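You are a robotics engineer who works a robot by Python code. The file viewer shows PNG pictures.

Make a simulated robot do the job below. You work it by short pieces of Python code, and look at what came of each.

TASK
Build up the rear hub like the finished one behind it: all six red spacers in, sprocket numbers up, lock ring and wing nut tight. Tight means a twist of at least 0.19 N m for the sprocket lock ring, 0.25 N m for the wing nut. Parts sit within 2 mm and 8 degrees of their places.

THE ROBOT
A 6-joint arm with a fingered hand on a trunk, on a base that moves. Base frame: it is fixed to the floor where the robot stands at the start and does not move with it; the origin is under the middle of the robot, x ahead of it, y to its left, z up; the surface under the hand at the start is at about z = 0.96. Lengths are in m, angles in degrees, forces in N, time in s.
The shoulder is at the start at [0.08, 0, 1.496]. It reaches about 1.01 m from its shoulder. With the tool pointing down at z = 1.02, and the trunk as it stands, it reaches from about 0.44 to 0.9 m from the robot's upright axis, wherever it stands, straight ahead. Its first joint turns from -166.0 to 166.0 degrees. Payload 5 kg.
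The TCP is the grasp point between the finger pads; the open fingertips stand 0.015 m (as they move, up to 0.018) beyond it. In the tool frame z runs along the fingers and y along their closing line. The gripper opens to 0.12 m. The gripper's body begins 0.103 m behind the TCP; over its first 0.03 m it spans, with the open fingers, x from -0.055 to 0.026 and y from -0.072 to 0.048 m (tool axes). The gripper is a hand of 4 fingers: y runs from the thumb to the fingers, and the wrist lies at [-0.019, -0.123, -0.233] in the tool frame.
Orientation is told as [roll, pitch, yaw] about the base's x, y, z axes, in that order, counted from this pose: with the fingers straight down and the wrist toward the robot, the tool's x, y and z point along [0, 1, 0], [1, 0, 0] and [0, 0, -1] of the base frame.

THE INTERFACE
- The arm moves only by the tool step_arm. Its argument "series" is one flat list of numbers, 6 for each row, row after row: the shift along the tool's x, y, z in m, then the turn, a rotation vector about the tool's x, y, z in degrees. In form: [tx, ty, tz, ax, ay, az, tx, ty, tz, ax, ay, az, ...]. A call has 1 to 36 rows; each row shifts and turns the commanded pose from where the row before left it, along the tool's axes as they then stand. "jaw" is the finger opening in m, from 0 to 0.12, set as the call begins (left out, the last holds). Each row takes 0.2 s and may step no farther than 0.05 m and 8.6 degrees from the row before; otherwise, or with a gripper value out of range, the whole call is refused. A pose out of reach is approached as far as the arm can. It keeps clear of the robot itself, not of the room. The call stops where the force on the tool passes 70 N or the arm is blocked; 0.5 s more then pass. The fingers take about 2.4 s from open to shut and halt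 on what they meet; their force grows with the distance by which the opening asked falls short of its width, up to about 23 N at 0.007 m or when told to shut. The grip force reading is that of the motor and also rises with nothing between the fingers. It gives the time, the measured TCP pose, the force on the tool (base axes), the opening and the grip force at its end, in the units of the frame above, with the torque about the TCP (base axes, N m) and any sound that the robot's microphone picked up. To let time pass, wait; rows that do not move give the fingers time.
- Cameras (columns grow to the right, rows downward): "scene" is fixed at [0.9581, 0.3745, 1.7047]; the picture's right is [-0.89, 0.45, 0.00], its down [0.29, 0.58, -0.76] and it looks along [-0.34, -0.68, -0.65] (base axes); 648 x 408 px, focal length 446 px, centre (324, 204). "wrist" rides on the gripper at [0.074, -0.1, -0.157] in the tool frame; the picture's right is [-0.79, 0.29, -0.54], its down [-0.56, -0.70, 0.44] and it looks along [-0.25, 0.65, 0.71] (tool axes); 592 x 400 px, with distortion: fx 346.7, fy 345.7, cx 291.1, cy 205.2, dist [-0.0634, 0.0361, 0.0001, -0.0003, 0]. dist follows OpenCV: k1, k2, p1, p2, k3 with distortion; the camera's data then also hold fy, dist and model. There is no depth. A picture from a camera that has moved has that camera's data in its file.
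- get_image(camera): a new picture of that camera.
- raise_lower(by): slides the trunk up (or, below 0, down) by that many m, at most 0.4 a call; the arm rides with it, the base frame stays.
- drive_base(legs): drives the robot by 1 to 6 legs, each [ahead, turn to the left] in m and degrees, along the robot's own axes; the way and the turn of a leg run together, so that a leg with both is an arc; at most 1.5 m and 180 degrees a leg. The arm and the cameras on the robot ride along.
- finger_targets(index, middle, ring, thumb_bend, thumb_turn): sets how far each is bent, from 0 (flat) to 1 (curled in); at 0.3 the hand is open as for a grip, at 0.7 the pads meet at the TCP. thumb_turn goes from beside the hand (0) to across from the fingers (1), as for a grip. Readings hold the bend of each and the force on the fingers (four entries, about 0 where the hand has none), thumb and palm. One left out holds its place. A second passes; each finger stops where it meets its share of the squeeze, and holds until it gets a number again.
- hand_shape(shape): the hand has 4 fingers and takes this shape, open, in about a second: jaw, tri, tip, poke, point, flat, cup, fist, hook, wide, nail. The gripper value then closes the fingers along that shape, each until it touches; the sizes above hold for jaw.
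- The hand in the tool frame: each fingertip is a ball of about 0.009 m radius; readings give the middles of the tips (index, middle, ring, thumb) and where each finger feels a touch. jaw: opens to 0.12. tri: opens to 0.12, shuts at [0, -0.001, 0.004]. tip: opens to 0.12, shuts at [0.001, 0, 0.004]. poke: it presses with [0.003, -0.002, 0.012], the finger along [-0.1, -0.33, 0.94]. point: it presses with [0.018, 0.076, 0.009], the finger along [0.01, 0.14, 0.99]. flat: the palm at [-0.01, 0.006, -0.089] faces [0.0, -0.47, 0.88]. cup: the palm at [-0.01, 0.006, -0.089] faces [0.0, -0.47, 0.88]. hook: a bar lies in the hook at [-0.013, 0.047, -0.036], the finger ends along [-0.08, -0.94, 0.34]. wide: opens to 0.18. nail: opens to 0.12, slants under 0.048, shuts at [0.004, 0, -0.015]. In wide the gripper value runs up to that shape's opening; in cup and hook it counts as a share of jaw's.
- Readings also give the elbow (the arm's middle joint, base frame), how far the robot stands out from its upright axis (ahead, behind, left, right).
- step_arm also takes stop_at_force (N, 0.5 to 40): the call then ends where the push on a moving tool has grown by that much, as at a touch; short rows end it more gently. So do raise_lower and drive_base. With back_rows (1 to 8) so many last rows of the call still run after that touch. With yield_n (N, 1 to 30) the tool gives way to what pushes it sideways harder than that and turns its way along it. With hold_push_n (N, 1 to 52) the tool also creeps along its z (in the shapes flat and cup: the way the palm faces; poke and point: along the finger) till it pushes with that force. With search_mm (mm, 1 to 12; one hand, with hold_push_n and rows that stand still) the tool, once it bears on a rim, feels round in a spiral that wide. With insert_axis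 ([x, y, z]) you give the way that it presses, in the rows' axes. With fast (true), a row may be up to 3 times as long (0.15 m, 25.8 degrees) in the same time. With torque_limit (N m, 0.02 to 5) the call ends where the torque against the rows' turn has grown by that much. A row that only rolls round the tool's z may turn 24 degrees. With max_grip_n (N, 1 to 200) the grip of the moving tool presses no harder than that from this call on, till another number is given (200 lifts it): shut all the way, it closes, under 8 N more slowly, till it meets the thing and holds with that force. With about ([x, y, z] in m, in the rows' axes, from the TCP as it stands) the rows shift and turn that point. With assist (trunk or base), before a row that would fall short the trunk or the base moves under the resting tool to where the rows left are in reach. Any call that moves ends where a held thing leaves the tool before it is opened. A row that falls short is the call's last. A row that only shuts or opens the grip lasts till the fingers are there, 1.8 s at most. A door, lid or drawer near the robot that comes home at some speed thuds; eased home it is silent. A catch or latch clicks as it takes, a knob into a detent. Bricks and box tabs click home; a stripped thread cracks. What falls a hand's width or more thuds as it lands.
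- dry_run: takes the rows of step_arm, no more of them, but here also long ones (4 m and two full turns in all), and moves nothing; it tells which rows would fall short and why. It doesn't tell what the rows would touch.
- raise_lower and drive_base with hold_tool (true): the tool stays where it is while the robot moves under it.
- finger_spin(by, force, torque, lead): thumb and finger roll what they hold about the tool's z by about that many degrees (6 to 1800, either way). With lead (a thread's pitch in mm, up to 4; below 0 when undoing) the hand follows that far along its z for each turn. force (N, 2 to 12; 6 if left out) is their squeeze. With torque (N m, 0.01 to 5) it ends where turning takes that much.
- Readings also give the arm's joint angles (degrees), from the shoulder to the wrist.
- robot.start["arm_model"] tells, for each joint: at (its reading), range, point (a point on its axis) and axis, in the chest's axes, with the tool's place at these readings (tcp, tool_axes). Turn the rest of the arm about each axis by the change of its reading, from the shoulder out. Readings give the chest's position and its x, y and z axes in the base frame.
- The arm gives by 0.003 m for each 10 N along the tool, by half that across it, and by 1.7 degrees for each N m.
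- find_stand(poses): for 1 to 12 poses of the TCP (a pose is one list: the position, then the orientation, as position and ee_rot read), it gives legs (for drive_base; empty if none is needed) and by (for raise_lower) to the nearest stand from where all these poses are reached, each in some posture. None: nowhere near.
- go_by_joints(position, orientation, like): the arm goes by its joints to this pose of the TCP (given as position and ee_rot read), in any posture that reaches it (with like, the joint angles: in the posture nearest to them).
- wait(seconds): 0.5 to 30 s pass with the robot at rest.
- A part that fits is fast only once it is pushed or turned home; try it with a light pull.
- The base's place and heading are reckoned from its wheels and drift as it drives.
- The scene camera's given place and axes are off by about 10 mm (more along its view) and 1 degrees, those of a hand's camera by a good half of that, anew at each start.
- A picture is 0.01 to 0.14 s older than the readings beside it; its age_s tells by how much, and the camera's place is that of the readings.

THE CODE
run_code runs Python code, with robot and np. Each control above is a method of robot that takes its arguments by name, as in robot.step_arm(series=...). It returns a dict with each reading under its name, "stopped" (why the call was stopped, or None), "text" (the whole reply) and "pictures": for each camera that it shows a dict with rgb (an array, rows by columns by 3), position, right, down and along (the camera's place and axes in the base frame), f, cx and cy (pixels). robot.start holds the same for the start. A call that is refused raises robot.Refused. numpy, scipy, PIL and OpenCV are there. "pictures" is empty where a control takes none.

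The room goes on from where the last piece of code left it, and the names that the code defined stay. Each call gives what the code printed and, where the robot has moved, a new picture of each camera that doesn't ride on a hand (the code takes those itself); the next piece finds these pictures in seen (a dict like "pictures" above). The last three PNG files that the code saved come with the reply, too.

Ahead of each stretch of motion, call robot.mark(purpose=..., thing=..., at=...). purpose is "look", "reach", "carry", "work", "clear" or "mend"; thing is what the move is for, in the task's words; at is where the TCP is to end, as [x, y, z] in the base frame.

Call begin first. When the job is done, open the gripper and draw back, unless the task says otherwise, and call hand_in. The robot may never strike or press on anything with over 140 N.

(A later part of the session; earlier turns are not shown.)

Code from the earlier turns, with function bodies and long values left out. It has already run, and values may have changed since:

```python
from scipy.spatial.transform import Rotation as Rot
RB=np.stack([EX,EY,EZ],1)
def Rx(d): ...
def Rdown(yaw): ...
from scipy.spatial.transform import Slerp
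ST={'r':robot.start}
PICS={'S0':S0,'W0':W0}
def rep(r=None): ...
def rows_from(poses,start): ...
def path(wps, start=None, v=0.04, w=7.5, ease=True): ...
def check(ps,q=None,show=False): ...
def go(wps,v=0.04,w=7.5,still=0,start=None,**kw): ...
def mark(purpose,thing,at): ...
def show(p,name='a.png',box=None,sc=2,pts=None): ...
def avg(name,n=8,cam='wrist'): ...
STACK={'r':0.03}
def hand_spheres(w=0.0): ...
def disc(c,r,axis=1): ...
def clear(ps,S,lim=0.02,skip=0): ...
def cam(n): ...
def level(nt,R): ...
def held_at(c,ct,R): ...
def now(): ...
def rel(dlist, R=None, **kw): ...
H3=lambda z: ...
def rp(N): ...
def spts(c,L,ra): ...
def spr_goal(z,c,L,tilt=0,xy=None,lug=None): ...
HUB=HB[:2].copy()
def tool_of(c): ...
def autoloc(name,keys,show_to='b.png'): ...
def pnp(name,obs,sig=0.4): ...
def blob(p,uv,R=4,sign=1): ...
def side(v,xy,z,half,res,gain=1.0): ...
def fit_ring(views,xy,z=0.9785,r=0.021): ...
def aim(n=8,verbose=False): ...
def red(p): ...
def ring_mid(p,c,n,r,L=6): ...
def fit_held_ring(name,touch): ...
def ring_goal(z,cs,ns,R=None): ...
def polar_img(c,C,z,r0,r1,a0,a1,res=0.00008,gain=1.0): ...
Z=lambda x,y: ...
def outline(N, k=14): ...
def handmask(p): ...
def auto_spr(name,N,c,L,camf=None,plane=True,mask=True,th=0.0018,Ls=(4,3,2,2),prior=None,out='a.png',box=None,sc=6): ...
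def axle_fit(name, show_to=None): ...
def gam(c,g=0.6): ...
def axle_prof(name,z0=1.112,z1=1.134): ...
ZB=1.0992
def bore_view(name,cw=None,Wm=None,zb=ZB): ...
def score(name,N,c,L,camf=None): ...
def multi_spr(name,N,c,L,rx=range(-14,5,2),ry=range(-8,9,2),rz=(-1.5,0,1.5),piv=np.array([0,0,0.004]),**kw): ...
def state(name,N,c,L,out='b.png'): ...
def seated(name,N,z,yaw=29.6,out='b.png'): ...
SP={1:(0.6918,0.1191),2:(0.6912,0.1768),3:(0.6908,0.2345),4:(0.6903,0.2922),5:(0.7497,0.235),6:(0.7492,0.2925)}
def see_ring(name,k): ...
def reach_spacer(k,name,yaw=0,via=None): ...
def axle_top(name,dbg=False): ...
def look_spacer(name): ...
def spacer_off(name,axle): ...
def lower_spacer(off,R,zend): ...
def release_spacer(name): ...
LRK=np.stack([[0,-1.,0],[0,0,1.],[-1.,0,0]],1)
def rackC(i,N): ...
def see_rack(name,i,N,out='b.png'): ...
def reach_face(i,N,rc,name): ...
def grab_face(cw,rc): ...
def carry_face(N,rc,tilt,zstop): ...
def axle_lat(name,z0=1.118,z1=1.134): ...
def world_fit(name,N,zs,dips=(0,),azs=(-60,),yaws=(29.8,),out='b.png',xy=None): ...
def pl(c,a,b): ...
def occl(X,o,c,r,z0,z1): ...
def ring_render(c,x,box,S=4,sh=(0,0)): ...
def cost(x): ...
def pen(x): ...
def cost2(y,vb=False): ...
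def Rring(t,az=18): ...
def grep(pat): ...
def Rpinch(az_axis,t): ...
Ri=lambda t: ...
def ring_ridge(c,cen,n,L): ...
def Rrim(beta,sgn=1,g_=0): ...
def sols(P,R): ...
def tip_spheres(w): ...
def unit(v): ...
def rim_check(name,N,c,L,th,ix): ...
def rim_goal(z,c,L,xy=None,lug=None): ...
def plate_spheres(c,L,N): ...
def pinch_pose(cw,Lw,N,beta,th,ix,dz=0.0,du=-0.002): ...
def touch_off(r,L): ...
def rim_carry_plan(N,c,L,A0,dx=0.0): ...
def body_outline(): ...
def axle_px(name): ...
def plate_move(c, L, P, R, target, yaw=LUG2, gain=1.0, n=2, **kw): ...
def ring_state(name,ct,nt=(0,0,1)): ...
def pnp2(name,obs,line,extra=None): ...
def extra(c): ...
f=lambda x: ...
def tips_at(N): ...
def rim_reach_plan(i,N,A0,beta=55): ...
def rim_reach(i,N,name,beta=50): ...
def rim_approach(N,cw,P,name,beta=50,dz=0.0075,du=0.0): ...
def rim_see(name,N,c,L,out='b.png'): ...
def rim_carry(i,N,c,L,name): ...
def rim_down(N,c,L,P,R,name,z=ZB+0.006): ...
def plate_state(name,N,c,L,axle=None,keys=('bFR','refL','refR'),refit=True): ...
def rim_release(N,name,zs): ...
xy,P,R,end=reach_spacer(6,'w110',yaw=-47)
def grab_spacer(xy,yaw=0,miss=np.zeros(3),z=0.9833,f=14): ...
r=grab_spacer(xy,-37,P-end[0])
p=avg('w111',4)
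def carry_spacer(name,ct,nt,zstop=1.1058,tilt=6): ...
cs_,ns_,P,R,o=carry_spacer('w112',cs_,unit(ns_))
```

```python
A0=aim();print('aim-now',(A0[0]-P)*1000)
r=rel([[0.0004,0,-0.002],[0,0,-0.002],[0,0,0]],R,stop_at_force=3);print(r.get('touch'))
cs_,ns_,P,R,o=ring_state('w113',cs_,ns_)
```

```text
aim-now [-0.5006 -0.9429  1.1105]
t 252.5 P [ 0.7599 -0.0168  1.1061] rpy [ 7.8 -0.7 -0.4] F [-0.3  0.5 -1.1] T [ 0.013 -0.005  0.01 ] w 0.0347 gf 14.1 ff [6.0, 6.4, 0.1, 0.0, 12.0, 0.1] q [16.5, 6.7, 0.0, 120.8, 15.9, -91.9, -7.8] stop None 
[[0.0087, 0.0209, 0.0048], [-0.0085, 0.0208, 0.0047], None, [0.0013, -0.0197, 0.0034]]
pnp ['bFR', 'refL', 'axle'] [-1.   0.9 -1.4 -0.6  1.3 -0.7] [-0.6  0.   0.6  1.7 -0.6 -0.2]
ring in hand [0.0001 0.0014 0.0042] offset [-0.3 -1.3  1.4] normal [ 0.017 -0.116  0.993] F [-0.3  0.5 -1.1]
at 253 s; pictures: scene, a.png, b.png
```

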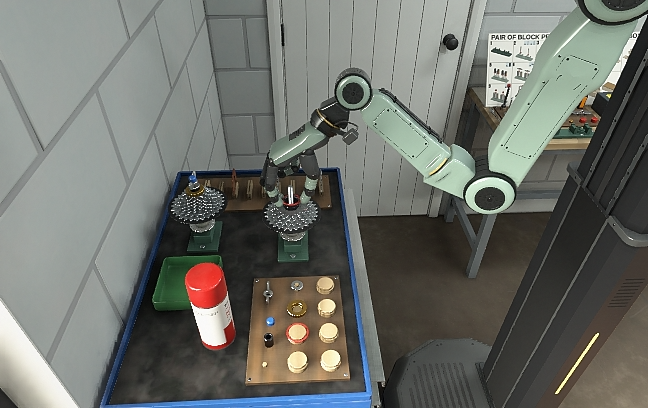

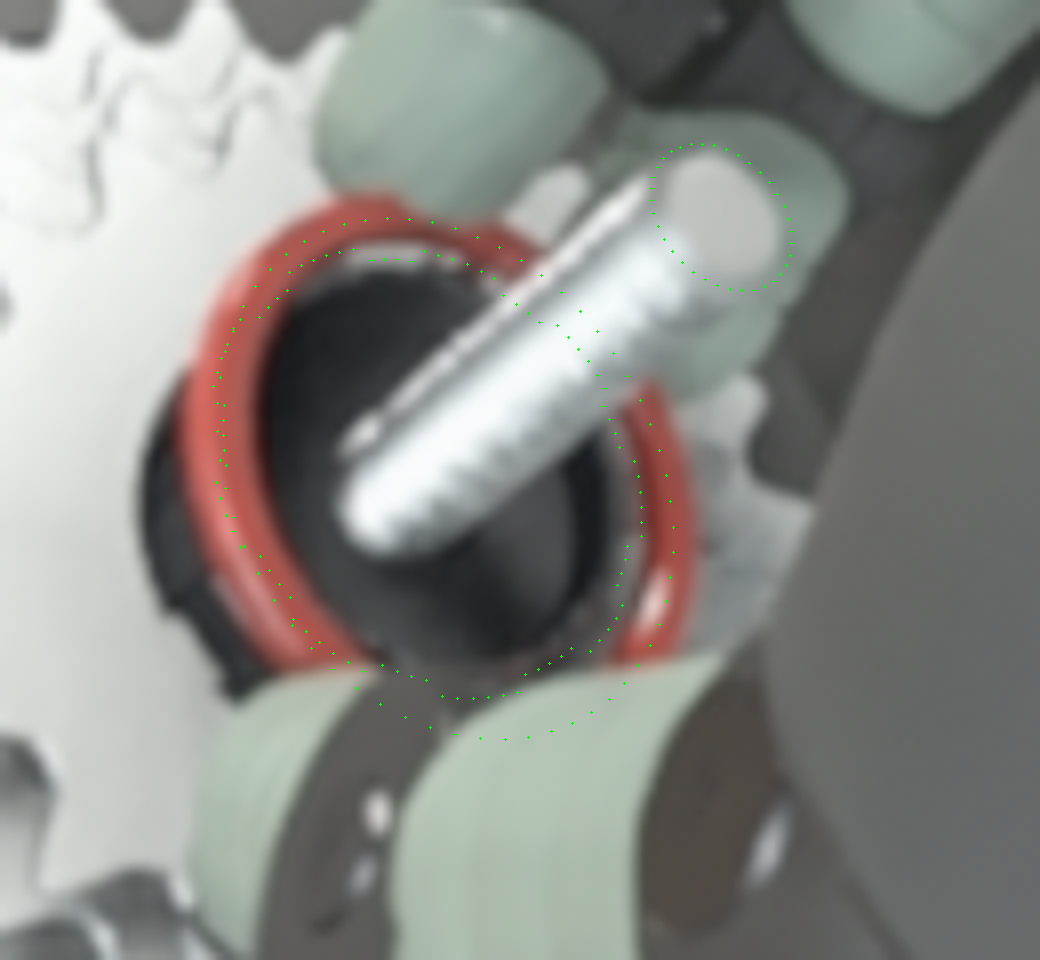

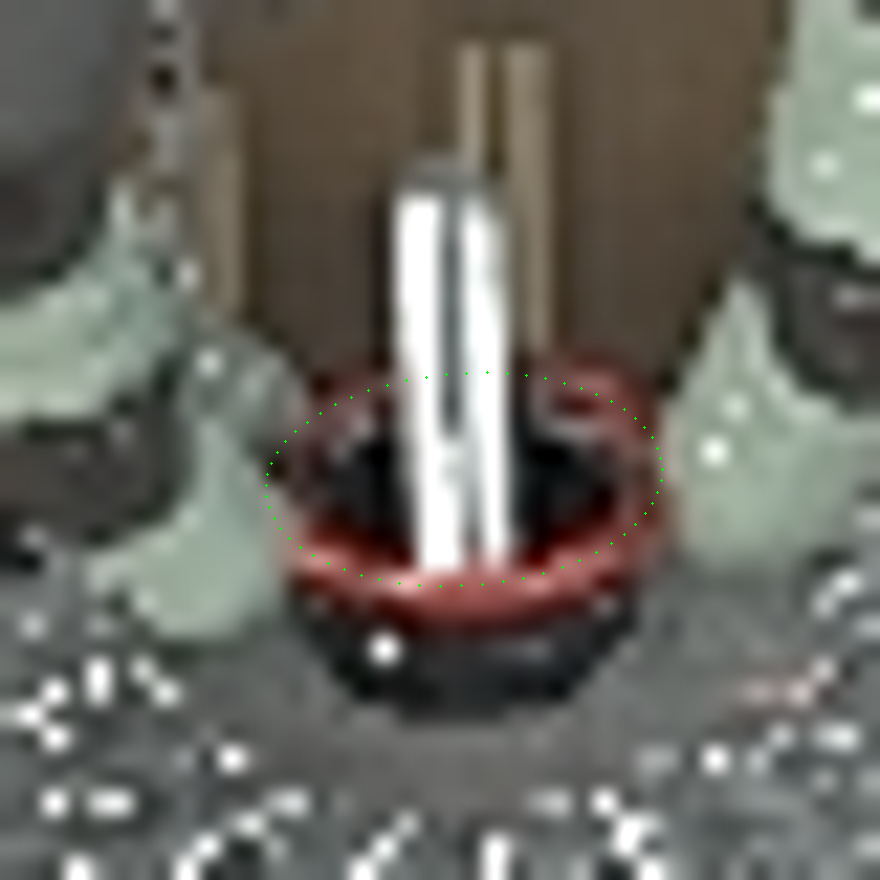

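```python
r=rel([[0.0003,0.0012,0],[0.0001,0.001,-0.0003],[0,0,0],[0,0,0],[0,0,0]],R,stop_at_force=3.5);print(r.get('touch'))
cs_,ns_,P,R,o=ring_state('w114',cs_,ns_)
```

```text
t 253.7 P [ 0.7596 -0.015   1.1049] rpy [ 7.8 -0.7 -0.4] F [ 1.8 -1.6 -0.3] T [-0.009 -0.004  0.03 ] w 0.0336 gf 13.9 ff [5.8, 7.0, 0.1, 0.0, 11.8, 0.0] q [16.2, 6.6, 0.0, 120.8, 15.7, -91.8, -7.6] stop None 
[[0.0094, 0.0203, 0.0043], [-0.0087, 0.0194, 0.0045], None, [0.0014, -0.0186, 0.0044]]
pnp ['bFR', 'refL', 'axle'] [-0.3  0.4 -0.1  0.1  0.5 -0.4] [-0.7 -0.4  0.6  0.9 -0.1 -0.1]
ring in hand [0.0001 0.0011 0.0042] offset [-0.3 -0.1  1.2] normal [ 0.    -0.101  0.995] F [ 0.3 -0.9 -0.2]
at 254 s; pictures: scene, a.png, b.png
```

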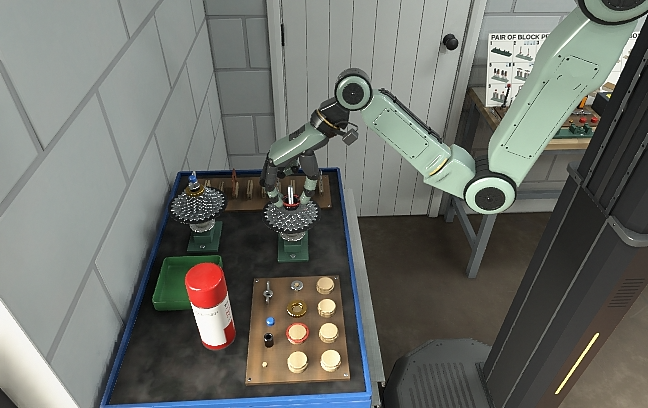

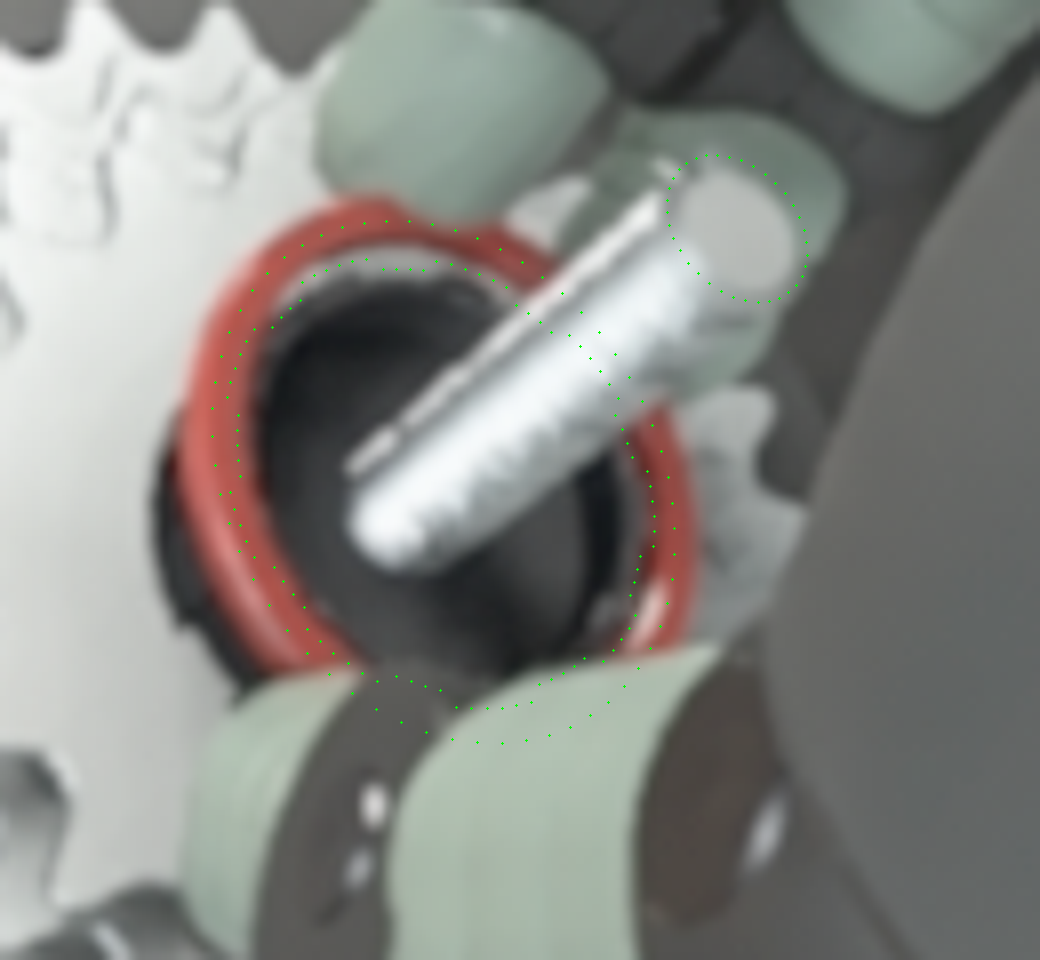

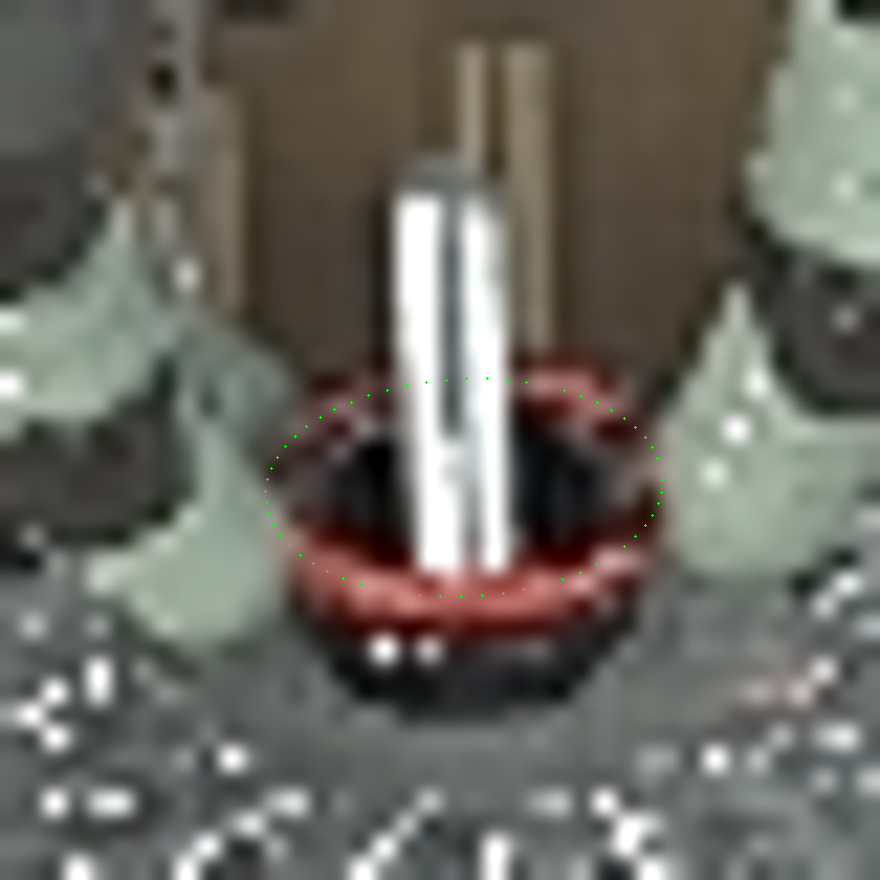

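```python
def ring_seat(cs_,ns_,dz=0.0036,dxy=(0.0003,0.0)):
    A0=aim();Rl=level(-ns_,A0[1]);c0=A0[0]+A0[1]@cs_;tg=held_at(c0+[*dxy,-dz],cs_,Rl)
    r=go([tg],v=0.0012,w=2.5,start=A0,still=2,stop_at_force=4);print(r.get('touch'));return r
r=ring_seat(cs_,ns_)
cs_,ns_,P,R,o=ring_state('w115',cs_,ns_)
```

```text
rows 4 margin [148.  72.  25. 149.  23. 163.] err 0.0 maxstep [1. 0. 0. 2. 0. 0.] end [ 13.   6. 122.   9. -91.  -9.]
t 255.1 P [ 0.7599 -0.0138  1.103 ] rpy [ 1.9 -0.8 -0.1] F [ 1.8 -2.6  0.4] T [-0.018 -0.008  0.   ] w 0.0336 gf 13.8 ff [6.1, 7.4, 0.0, 0.0, 11.8, 0.0] q [12.6, 6.0, 0.0, 122.0, 9.0, -91.0, -8.7] stop None 
[[0.0091, 0.0205, 0.0043], [-0.0092, 0.0199, 0.0043], None, [0.0011, -0.0201, 0.0033]]
pnp ['bFR', 'refL', 'axle'] [-0.6 -0.  -0.4 -0.1  0.3 -0.6] [-0.4 -0.3  0.6  0.9 -0.2  0.2]
ring in hand [0.0001 0.0009 0.0039] offset [-0.8  0.1 -0.3] normal [-0.004  0.007  1.   ] F [ 1.1 -1.8 -0. ]
at 255 s; pictures: scene, a.png, b.png
```

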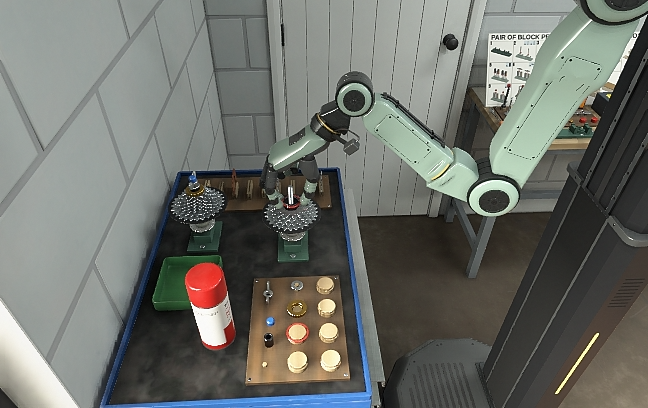

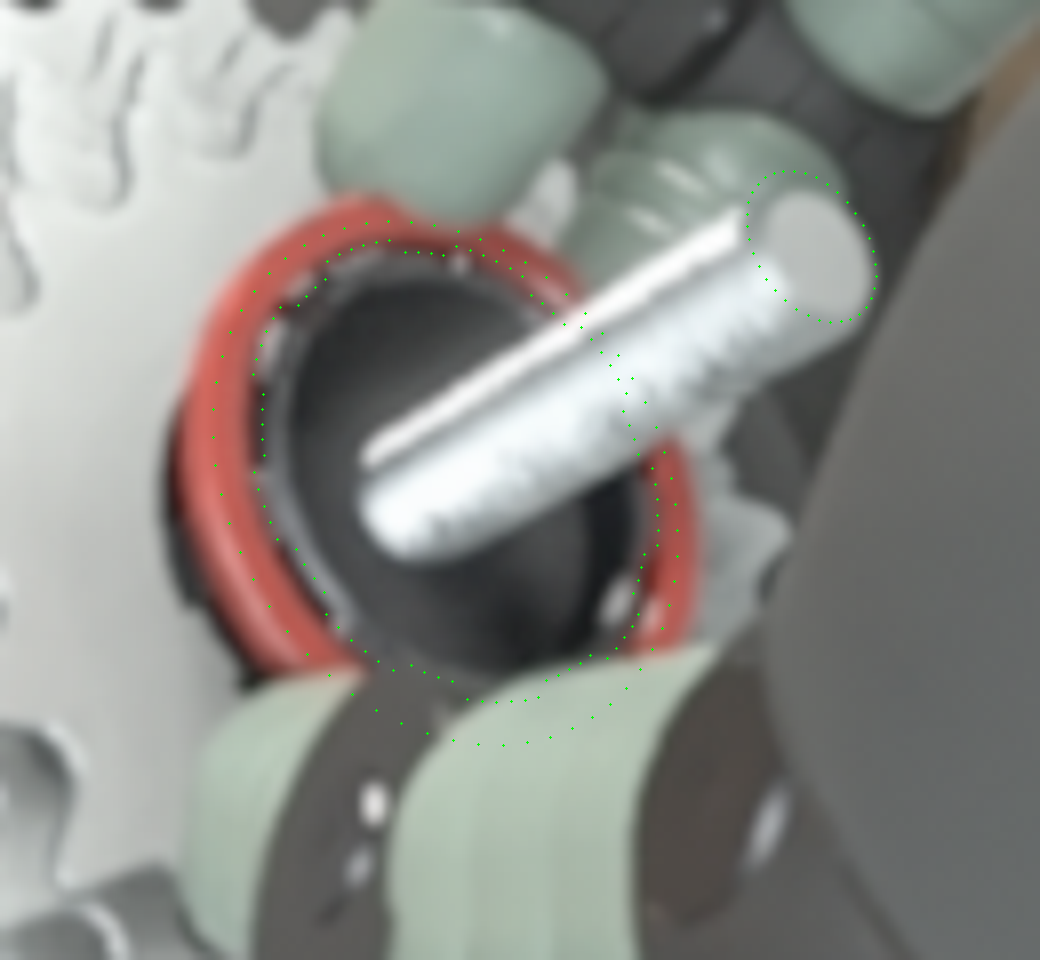

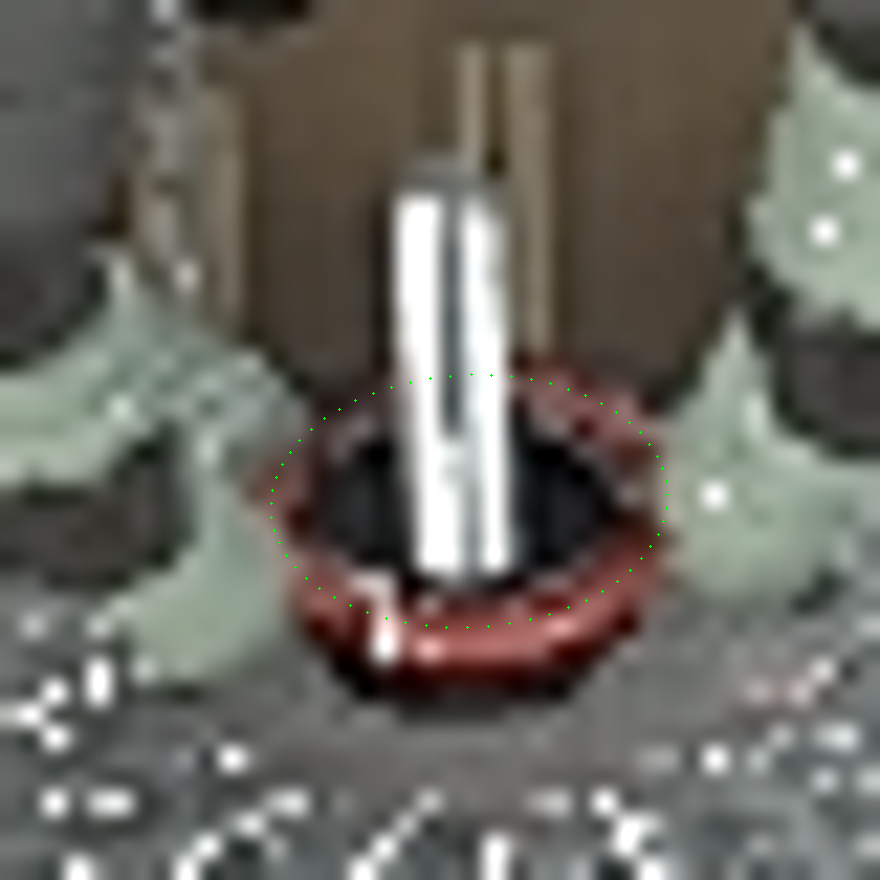

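```python
def ring_release(name):
    A0=aim();mark('clear','red spacer',H3(1.165))
    ps=[(A0[0]+[0.0003,-0.0005,0],A0[1]),(A0[0]+[0.0003,-0.0005,0.001],A0[1]),(A0[0]+[0,0,0.004],A0[1])];ps+=path([(np.r_[HUB-[0.001,0.002],1.135],Rdown(3)),(np.r_[HUB-[0.002,0.004],1.164],Rdown(8))],ps[-1],v=0.022,w=7)
    assert check(ps)
    r=rep(robot.step_arm(series=rows_from(ps,A0),jaw=0.05,max_grip_n=200))
    p=avg(name,6);s=avg('Stmp',8,'scene')
    show(gam(cam(name),0.9),'a.png',(130,200,330,390),4.5)
    show(gam(cam('Stmp'),0.8),'b.png',(255,170,325,240),13)
ring_release('w116')
```

```text
rows 7 margin [150.  72.  21. 150.  12. 157.] err 0.0 maxstep [1. 2. 1. 3. 4. 2.] end [  14.   13.  126.   14. -103.  -15.]
t 258.0 P [ 0.76   -0.0182  1.1638] rpy [-0.  -0.1  8.2] F [0.2 0.5 0.1] T [ 0.004 -0.009  0.02 ] w 0.0499 gf 0.0 ff [0.0, 0.0, 0.0, 0.0, 0.1, 0.0] q [14.5, 12.7, 0.0, 125.9, 13.8, -103.1, -15.2] stop None
at 258 s; pictures: scene, a.png, b.png
```

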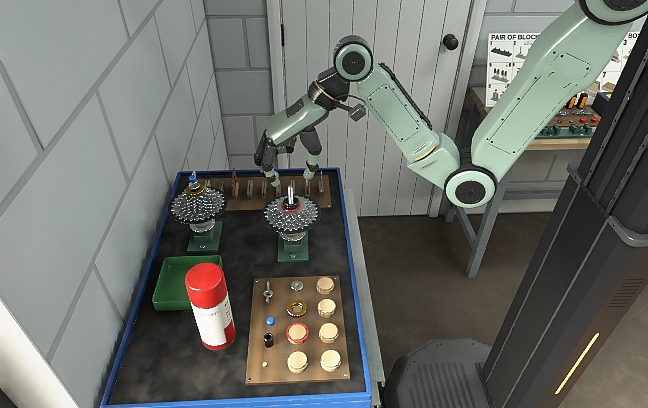

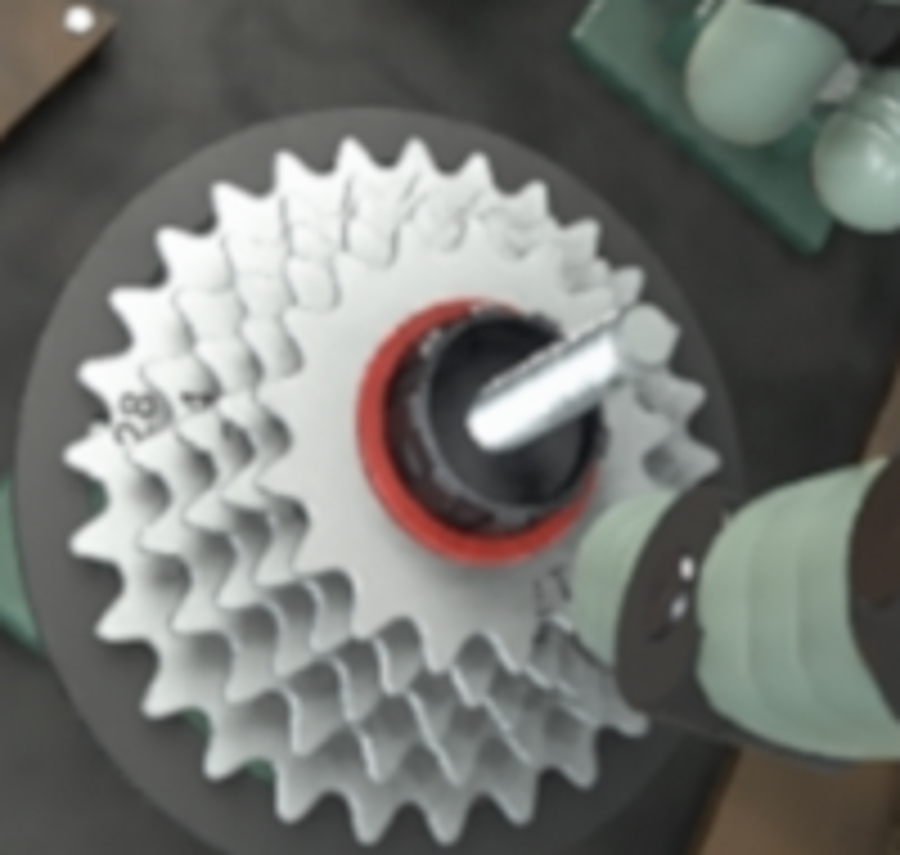

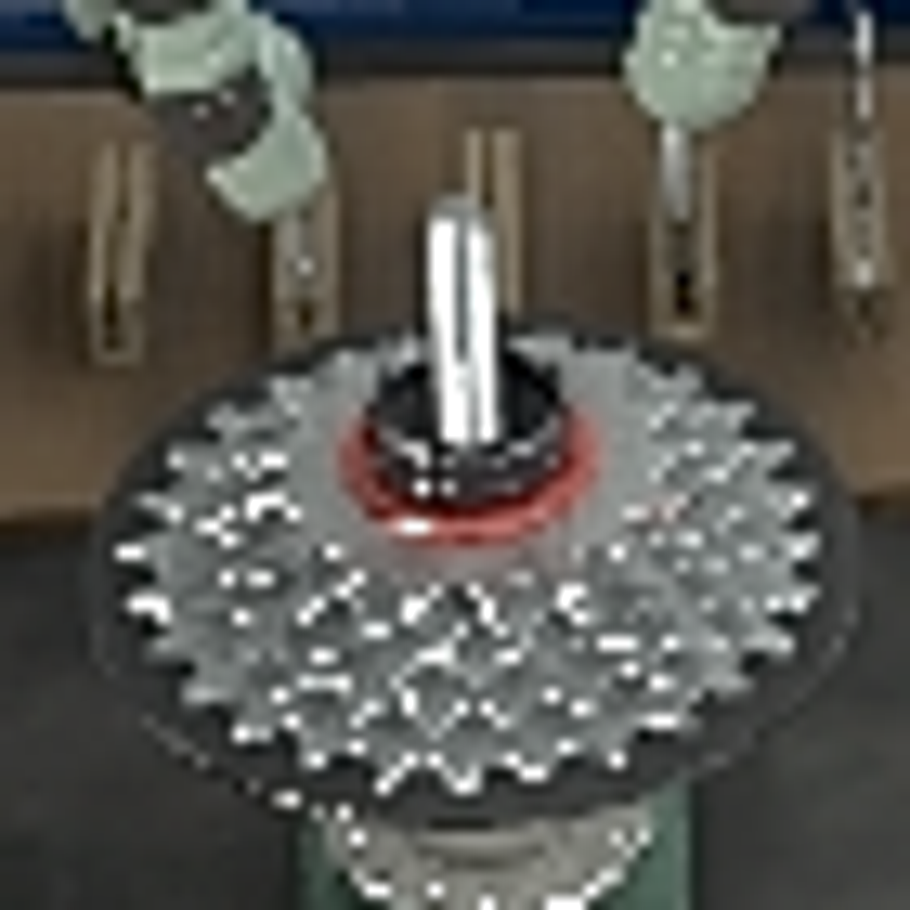

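```python
STACK['discs']=STACK['discs'][:5]+[(0.021,1.0904)]
cw,Lw,P,R=rim_reach(0,15,'w117',beta=52)
```

```text
rows 18 margin [104.  75.  22.  99.   1.  17.] err 0.0 maxstep [ 4.  2.  6.  5.  3. 12.] end [  58.    9.   87.   62. -104. -155.]
clear {'hub': (0.0187, 1), 's0': (-0.0009, 17)}
t 262.9 P [ 0.6741 -0.215   1.0181] rpy [-51.8  -0.6  90.5] F [ 0.1 -0.6  0.5] T [ 0.016 -0.037  0.02 ] w 0.0647 gf 0.0 ff [0.1, 0.0, 0.1, 0.1, 0.0, 0.0] q [58.5, 9.4, 0.0, 89.5, 62.3, -105.6, -152.5] stop None 
[[0.0, 0.0424, 0.0058], [-0.0124, -0.005, -0.0547], [-0.0332, -0.0086, -0.0655], [-0.0001, -0.0426, 0.0038]]
miss [-0.0001 -0.001  -0.0004]
fit c [ 0.6902 -0.2141  0.9992] rot [ 0.3  1.1 -1.9] n 177 med 0.36
rack 0 15 [ 0.6902 -0.2141  0.9992] [ 0.0022 -0.0004  0.0002] axes [0.3 1.1 0.1]
at 263 s; pictures: scene, c.png, b.png
```

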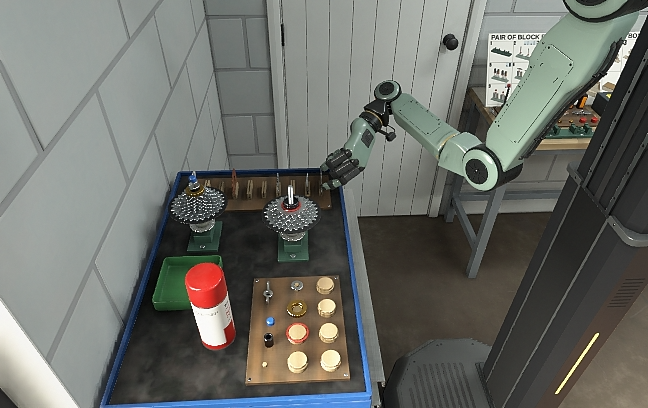

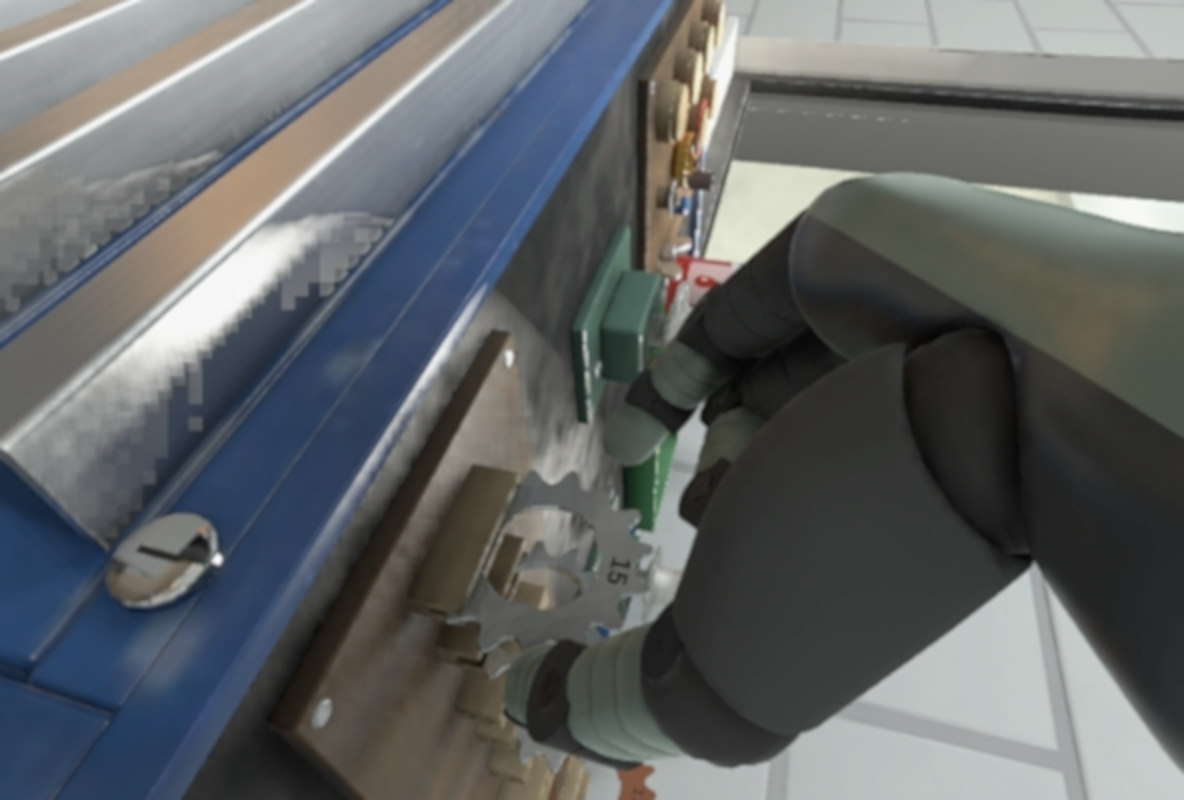

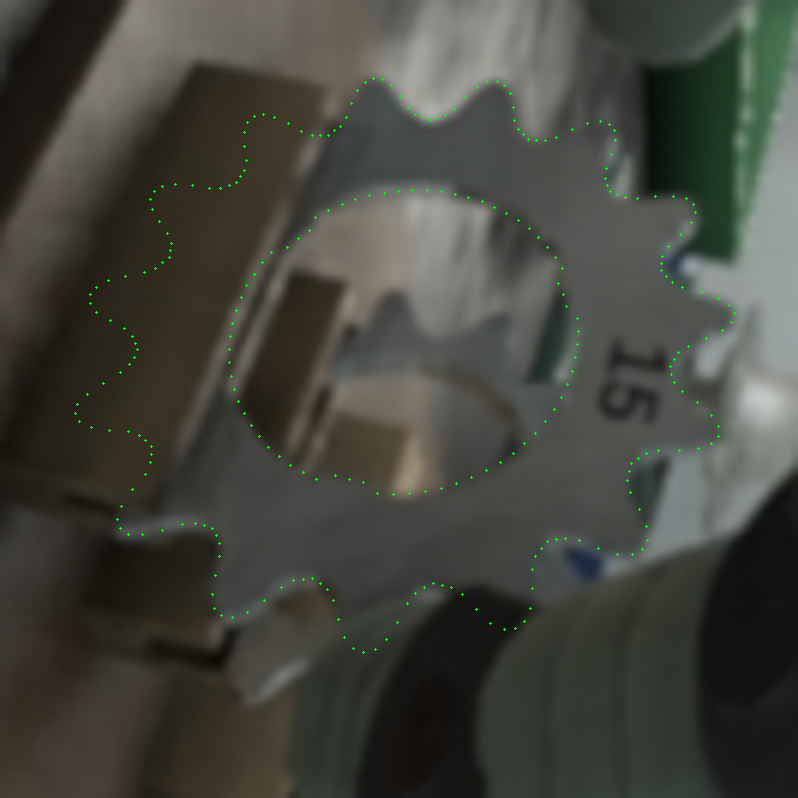

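```python
cw=np.array([0.689,-0.2142,0.9992])
ct_,Lt,P,R=rim_approach(15,cw,P,'w118',beta=52,dz=0.008,du=0.0005)
```

```text
rows 4 margin [106.  75.  58. 102.  10.  17.] err 0.0 maxstep [0. 0. 1. 0. 1. 1.] end [  58.   10.   87.   62. -104. -155.]
t 264.3 P [ 0.6779 -0.2135  1.0021] rpy [-51.9  -0.8  90.3] F [ 0.1 -0.5 -0.1] T [ 0.004 -0.009 -0.02 ] w 0.0647 gf 0.0 ff [0.0, 0.0, 0.1, 0.0, 0.0, 0.0] q [58.0, 9.7, 0.0, 86.6, 61.5, -103.8, -154.6] stop None 
fit c [-0.0039 -0.0021  0.0077] rot [-0.5 -0.6  0.4] n 118 med 0.34
thumb beyond rim 10.1  up -1.4  off-plane 5.7
index beyond rim 13.9  up -1.0  off-plane 5.5
plate [ 0.6863 -0.2149  1.0005] [-0.5 -0.6  0.4]
at 264 s; pictures: scene, b.png
```

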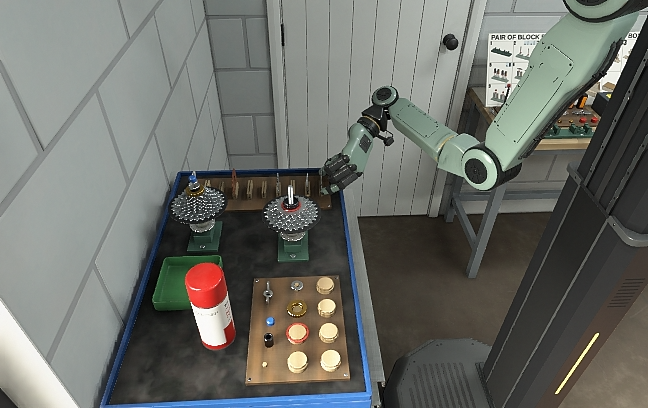

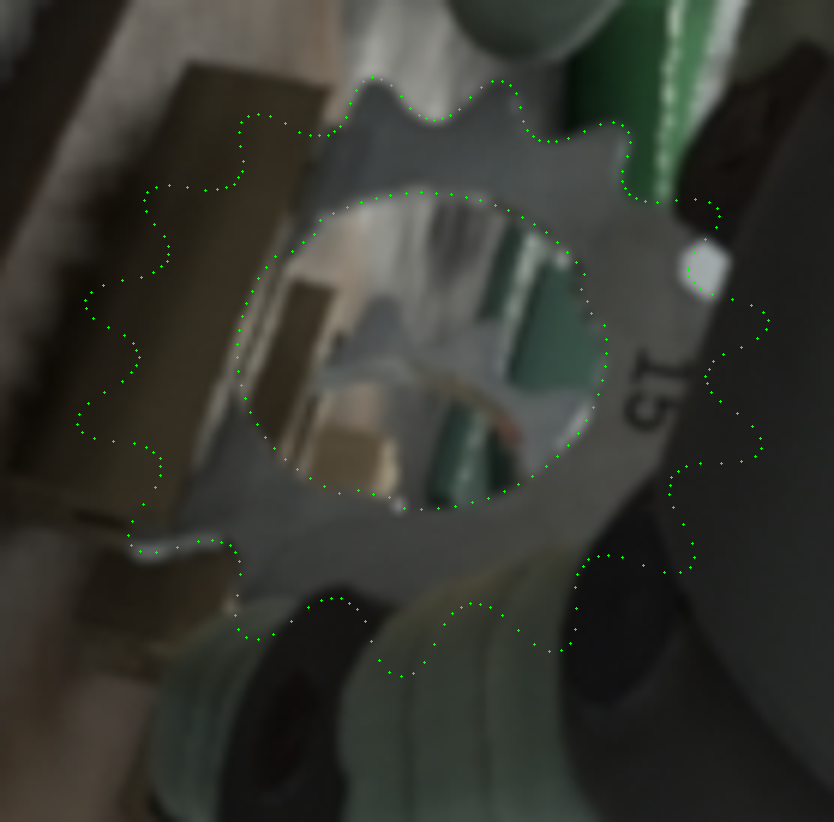

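```python
r=rep(robot.step_arm(series=[0.]*30,jaw=0.0,max_grip_n=9));print(r['fingertips'],r.get('touch'),RB.T@r['mean force']);touch_off(r,R.T@LRK)
```

```text
t 266.2 P [ 0.6767 -0.2125  1.0025] rpy [-51.8  -0.8  90.5] F [-3.8  1.1  1.6] T [-0.017  0.014  0.03 ] w 0.0435 gf 9.1 ff [9.9, 0.0, 0.0, 0.1, 6.0, 0.0] q [58.1, 9.6, 0.0, 86.7, 61.5, -104.1, -154.6] stop None 
[[0.0014, 0.0289, 0.0045], [-0.0114, -0.0031, -0.0674], [-0.0333, -0.0065, -0.0756], [0.001, -0.0302, 0.0027]] [[-0.0026, 0.0296, 0.0136], None, None, [-0.0023, -0.0329, 0.0125]] [-2.3431  0.5113  0.18  ]
thumb ball - touch in plate axes [-2.6  3.5  9.8]
index ball - touch in plate axes [0.8 2.5 9.6]
at 266 s; pictures: scene
```

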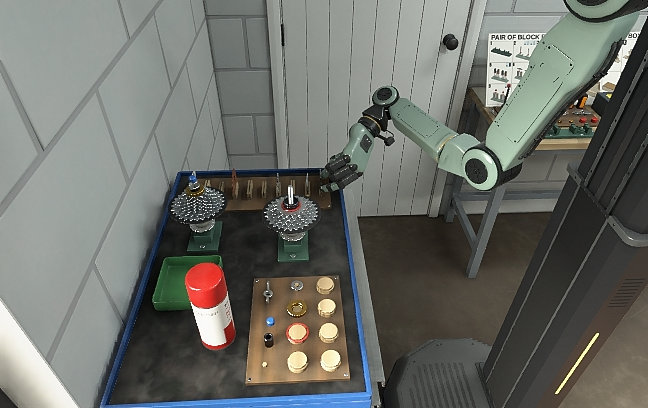

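```python
mark('carry','15-tooth sprocket',H3(1.105))
r=rel([[-0.0015,0.0004,0.0003],[-0.0012,0,0.001],[0,0,0.002],[0,0,0.004],[0,0,0],[0,0,0]],R);print(r['fingertips'],r.get('touch'),RB.T@r['mean force']);touch_off(r,R.T@LRK)
P,R=now();ct_,Lt,P,R=rim_see('w119',15,P+R@np.array([-0.006,0,0.012]),LRK);print(ct_)
```

```text
t 267.5 P [ 0.6773 -0.2146  1.0094] rpy [-51.9  -0.8  90.4] F [-0.1  0.5 -0.4] T [-0.009 -0.004  0.03 ] w 0.0436 gf 8.4 ff [8.8, 0.0, 0.0, 0.1, 6.7, 0.1] q [58.2, 9.6, 0.0, 87.9, 61.8, -104.6, -153.7] stop None 
[[0.0014, 0.0289, 0.0045], [-0.0107, -0.0032, -0.0689], [-0.0337, -0.0052, -0.0769], [0.001, -0.0302, 0.0027]] [[-0.0023, 0.031, 0.013], None, None, [-0.0036, -0.0324, 0.0129]] [ 0.348   0.1527 -0.43  ]
thumb ball - touch in plate axes [-2.1  2.7 10.9]
index ball - touch in plate axes [2.2 2.3 9. ]
fit c [-0.0064 -0.0003  0.014 ] rot [ 2.9  0.9 -1.7] n 113 med 0.42
thumb beyond rim -0.8  up 2.4  off-plane 14.5
index beyond rim -1.2  up -0.1  off-plane 12.9
plate [ 0.6915 -0.214   1.0054] [ 2.9  0.9 -1.7]
[-0.0064 -0.0003  0.014 ]
at 268 s; pictures: scene, b.png
```

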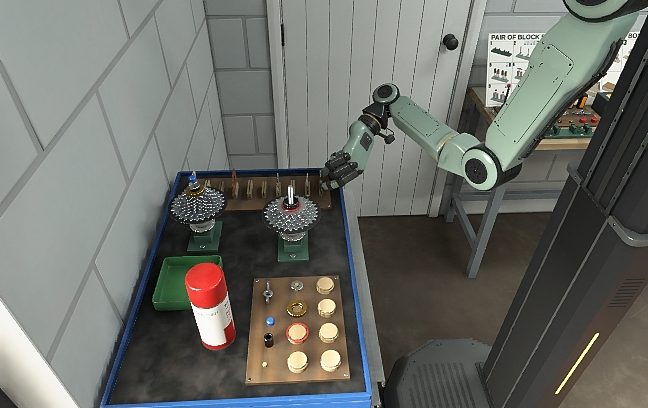

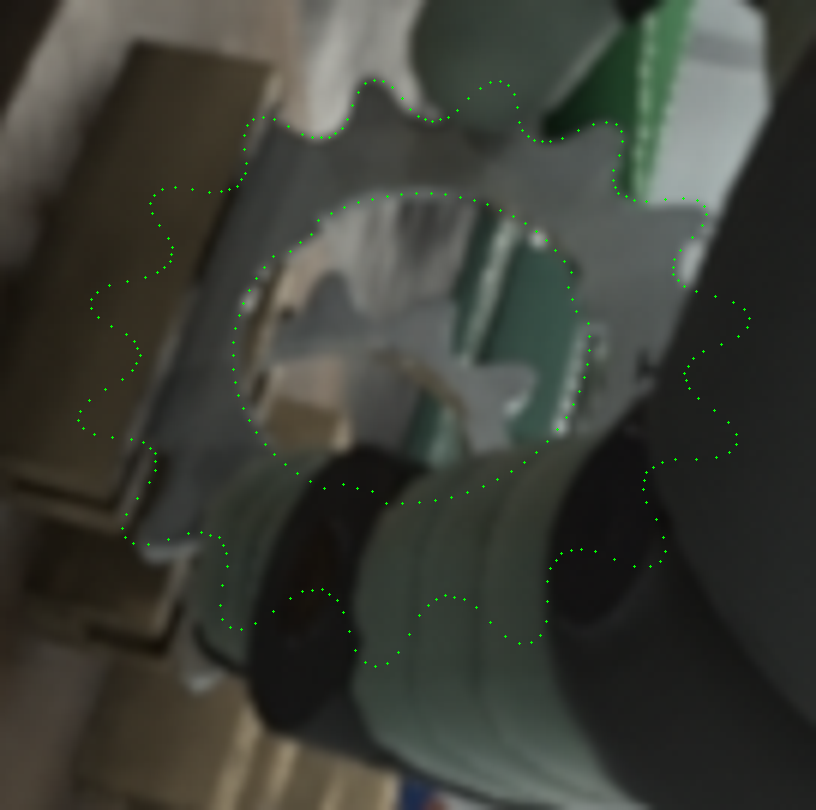

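```python
c2,L2,P,R=rim_carry(0,15,np.array([-0.0062,-0.0012,0.0122]),R.T@LRK@Rx(-4),'w120')
```

```text
rows 22 margin [106.  68.  17. 101.   6.  19.] err 0.0 maxstep [ 3.  3.  6.  3.  4. 13.] end [ 21.   2. 130.  20. -86.  28.]
clear {}
clear {'hub': (0.0141, 20)}
t 272.3 P [ 0.7614 -0.0166  1.1656] rpy [ 34.   -0.5 -30.9] F [-0.2 -0.3 -0.2] T [-0.005 -0.013  0.02 ] w 0.0432 gf 8.6 ff [8.7, 0.1, 0.1, 0.0, 6.5, 0.0] q [21.0, 1.9, 0.0, 129.6, 19.7, -86.1, 28.3] stop None 
[[0.0012, 0.0278, 0.0036], [-0.0107, -0.0032, -0.0689], [-0.0337, -0.0052, -0.0769], [0.001, -0.0302, 0.0027]] [[-0.0033, 0.029, 0.0123], None, None, [-0.0042, -0.0336, 0.0119]]
fit c [-0.0069 -0.0021  0.0114] rot [-1.5  0.8  1.6] n 152 med 0.27
pnp ['bFR', 'axle'] [-0.2 -0.   0.4  1.3  0.6  1. ] [-1.5  0.8  0.8 -0.5]
[-1.1507 -1.0769 52.9445] 151.3859864382901 [-0.0925 -0.1351  0.9865]
at 272 s; pictures: scene, b.png
```

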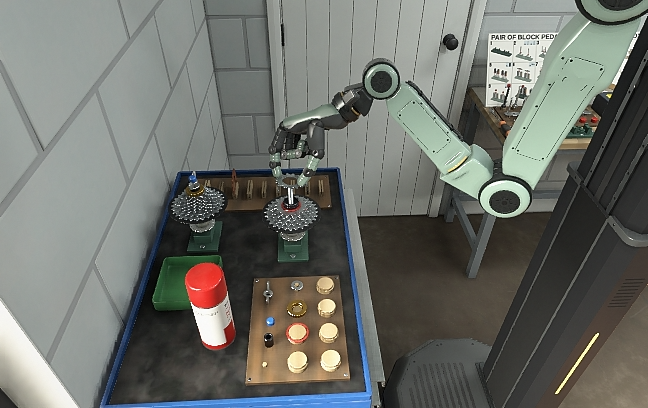

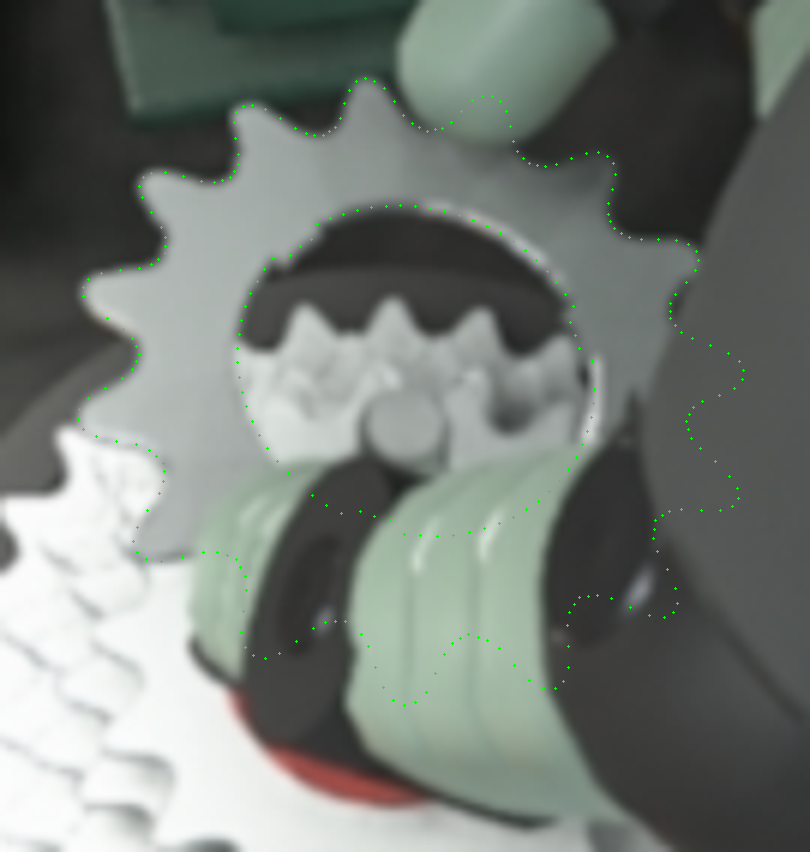

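```python
def rim_down(N,c,L,P,R,name,z=ZB+0.0052,dxy=(0.0,-0.0004)):
    A0=aim();xy=HUB+dxy
    ps=path([rim_goal(1.135,c,L,xy=xy,lug=150.1),rim_goal(z+0.004,c,L,xy=xy,lug=150.1)],A0,v=0.016,w=4);ps+=path([rim_goal(z,c,L,xy=xy,lug=150.1)],ps[-1],v=0.002);assert check(ps);clear(ps,tip_spheres(2*rp(N)-0.018),0.012)
    r=rep(robot.step_arm(series=rows_from(ps,A0)+[0.]*6));print(r.get('touch'))
    return plate_state(name,N,c,L)
c2,L2,P,R,o,yaw=rim_down(15,c2,L2,P,R,'w121')
```

```text
rows 10 margin [144.  67.  17. 147.  26. 143.] err 0.0 maxstep [2. 1. 1. 4. 3. 0.] end [ 15.   1. 126.   8. -84.  28.]
clear {'hub': (0.0086, 9)}
t 274.6 P [ 0.764  -0.0148  1.1183] rpy [ 24.6   0.3 -32.3] F [ 0.9  0.4 -0.3] T [ 0.017 -0.014  0.01 ] w 0.0431 gf 8.9 ff [8.9, 0.0, 0.1, 0.1, 6.7, 0.0] q [14.7, 1.0, 0.0, 125.8, 7.9, -84.2, 28.3] stop None 
[[-0.0032, 0.0287, 0.0121], None, None, [-0.0032, -0.0326, 0.0126]]
fit c [-0.0072 -0.0022  0.0114] rot [-0.   0.   0.4] n 151 med 0.47
pnp ['bFR', 'refL', 'refR', 'axle'] [-0.3  0.8 -0.2  0.8 -0.2  0.3] [-1.  -0.3  1.2  0.8 -1.1 -0.6  0.1  0.3]
offset [ 0.4 -0.5  5.5] yaw 150.4 normal [-0.    -0.001  1.   ] F [ 0.9  0.4 -0.3]
at 275 s; pictures: scene, a.png
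```

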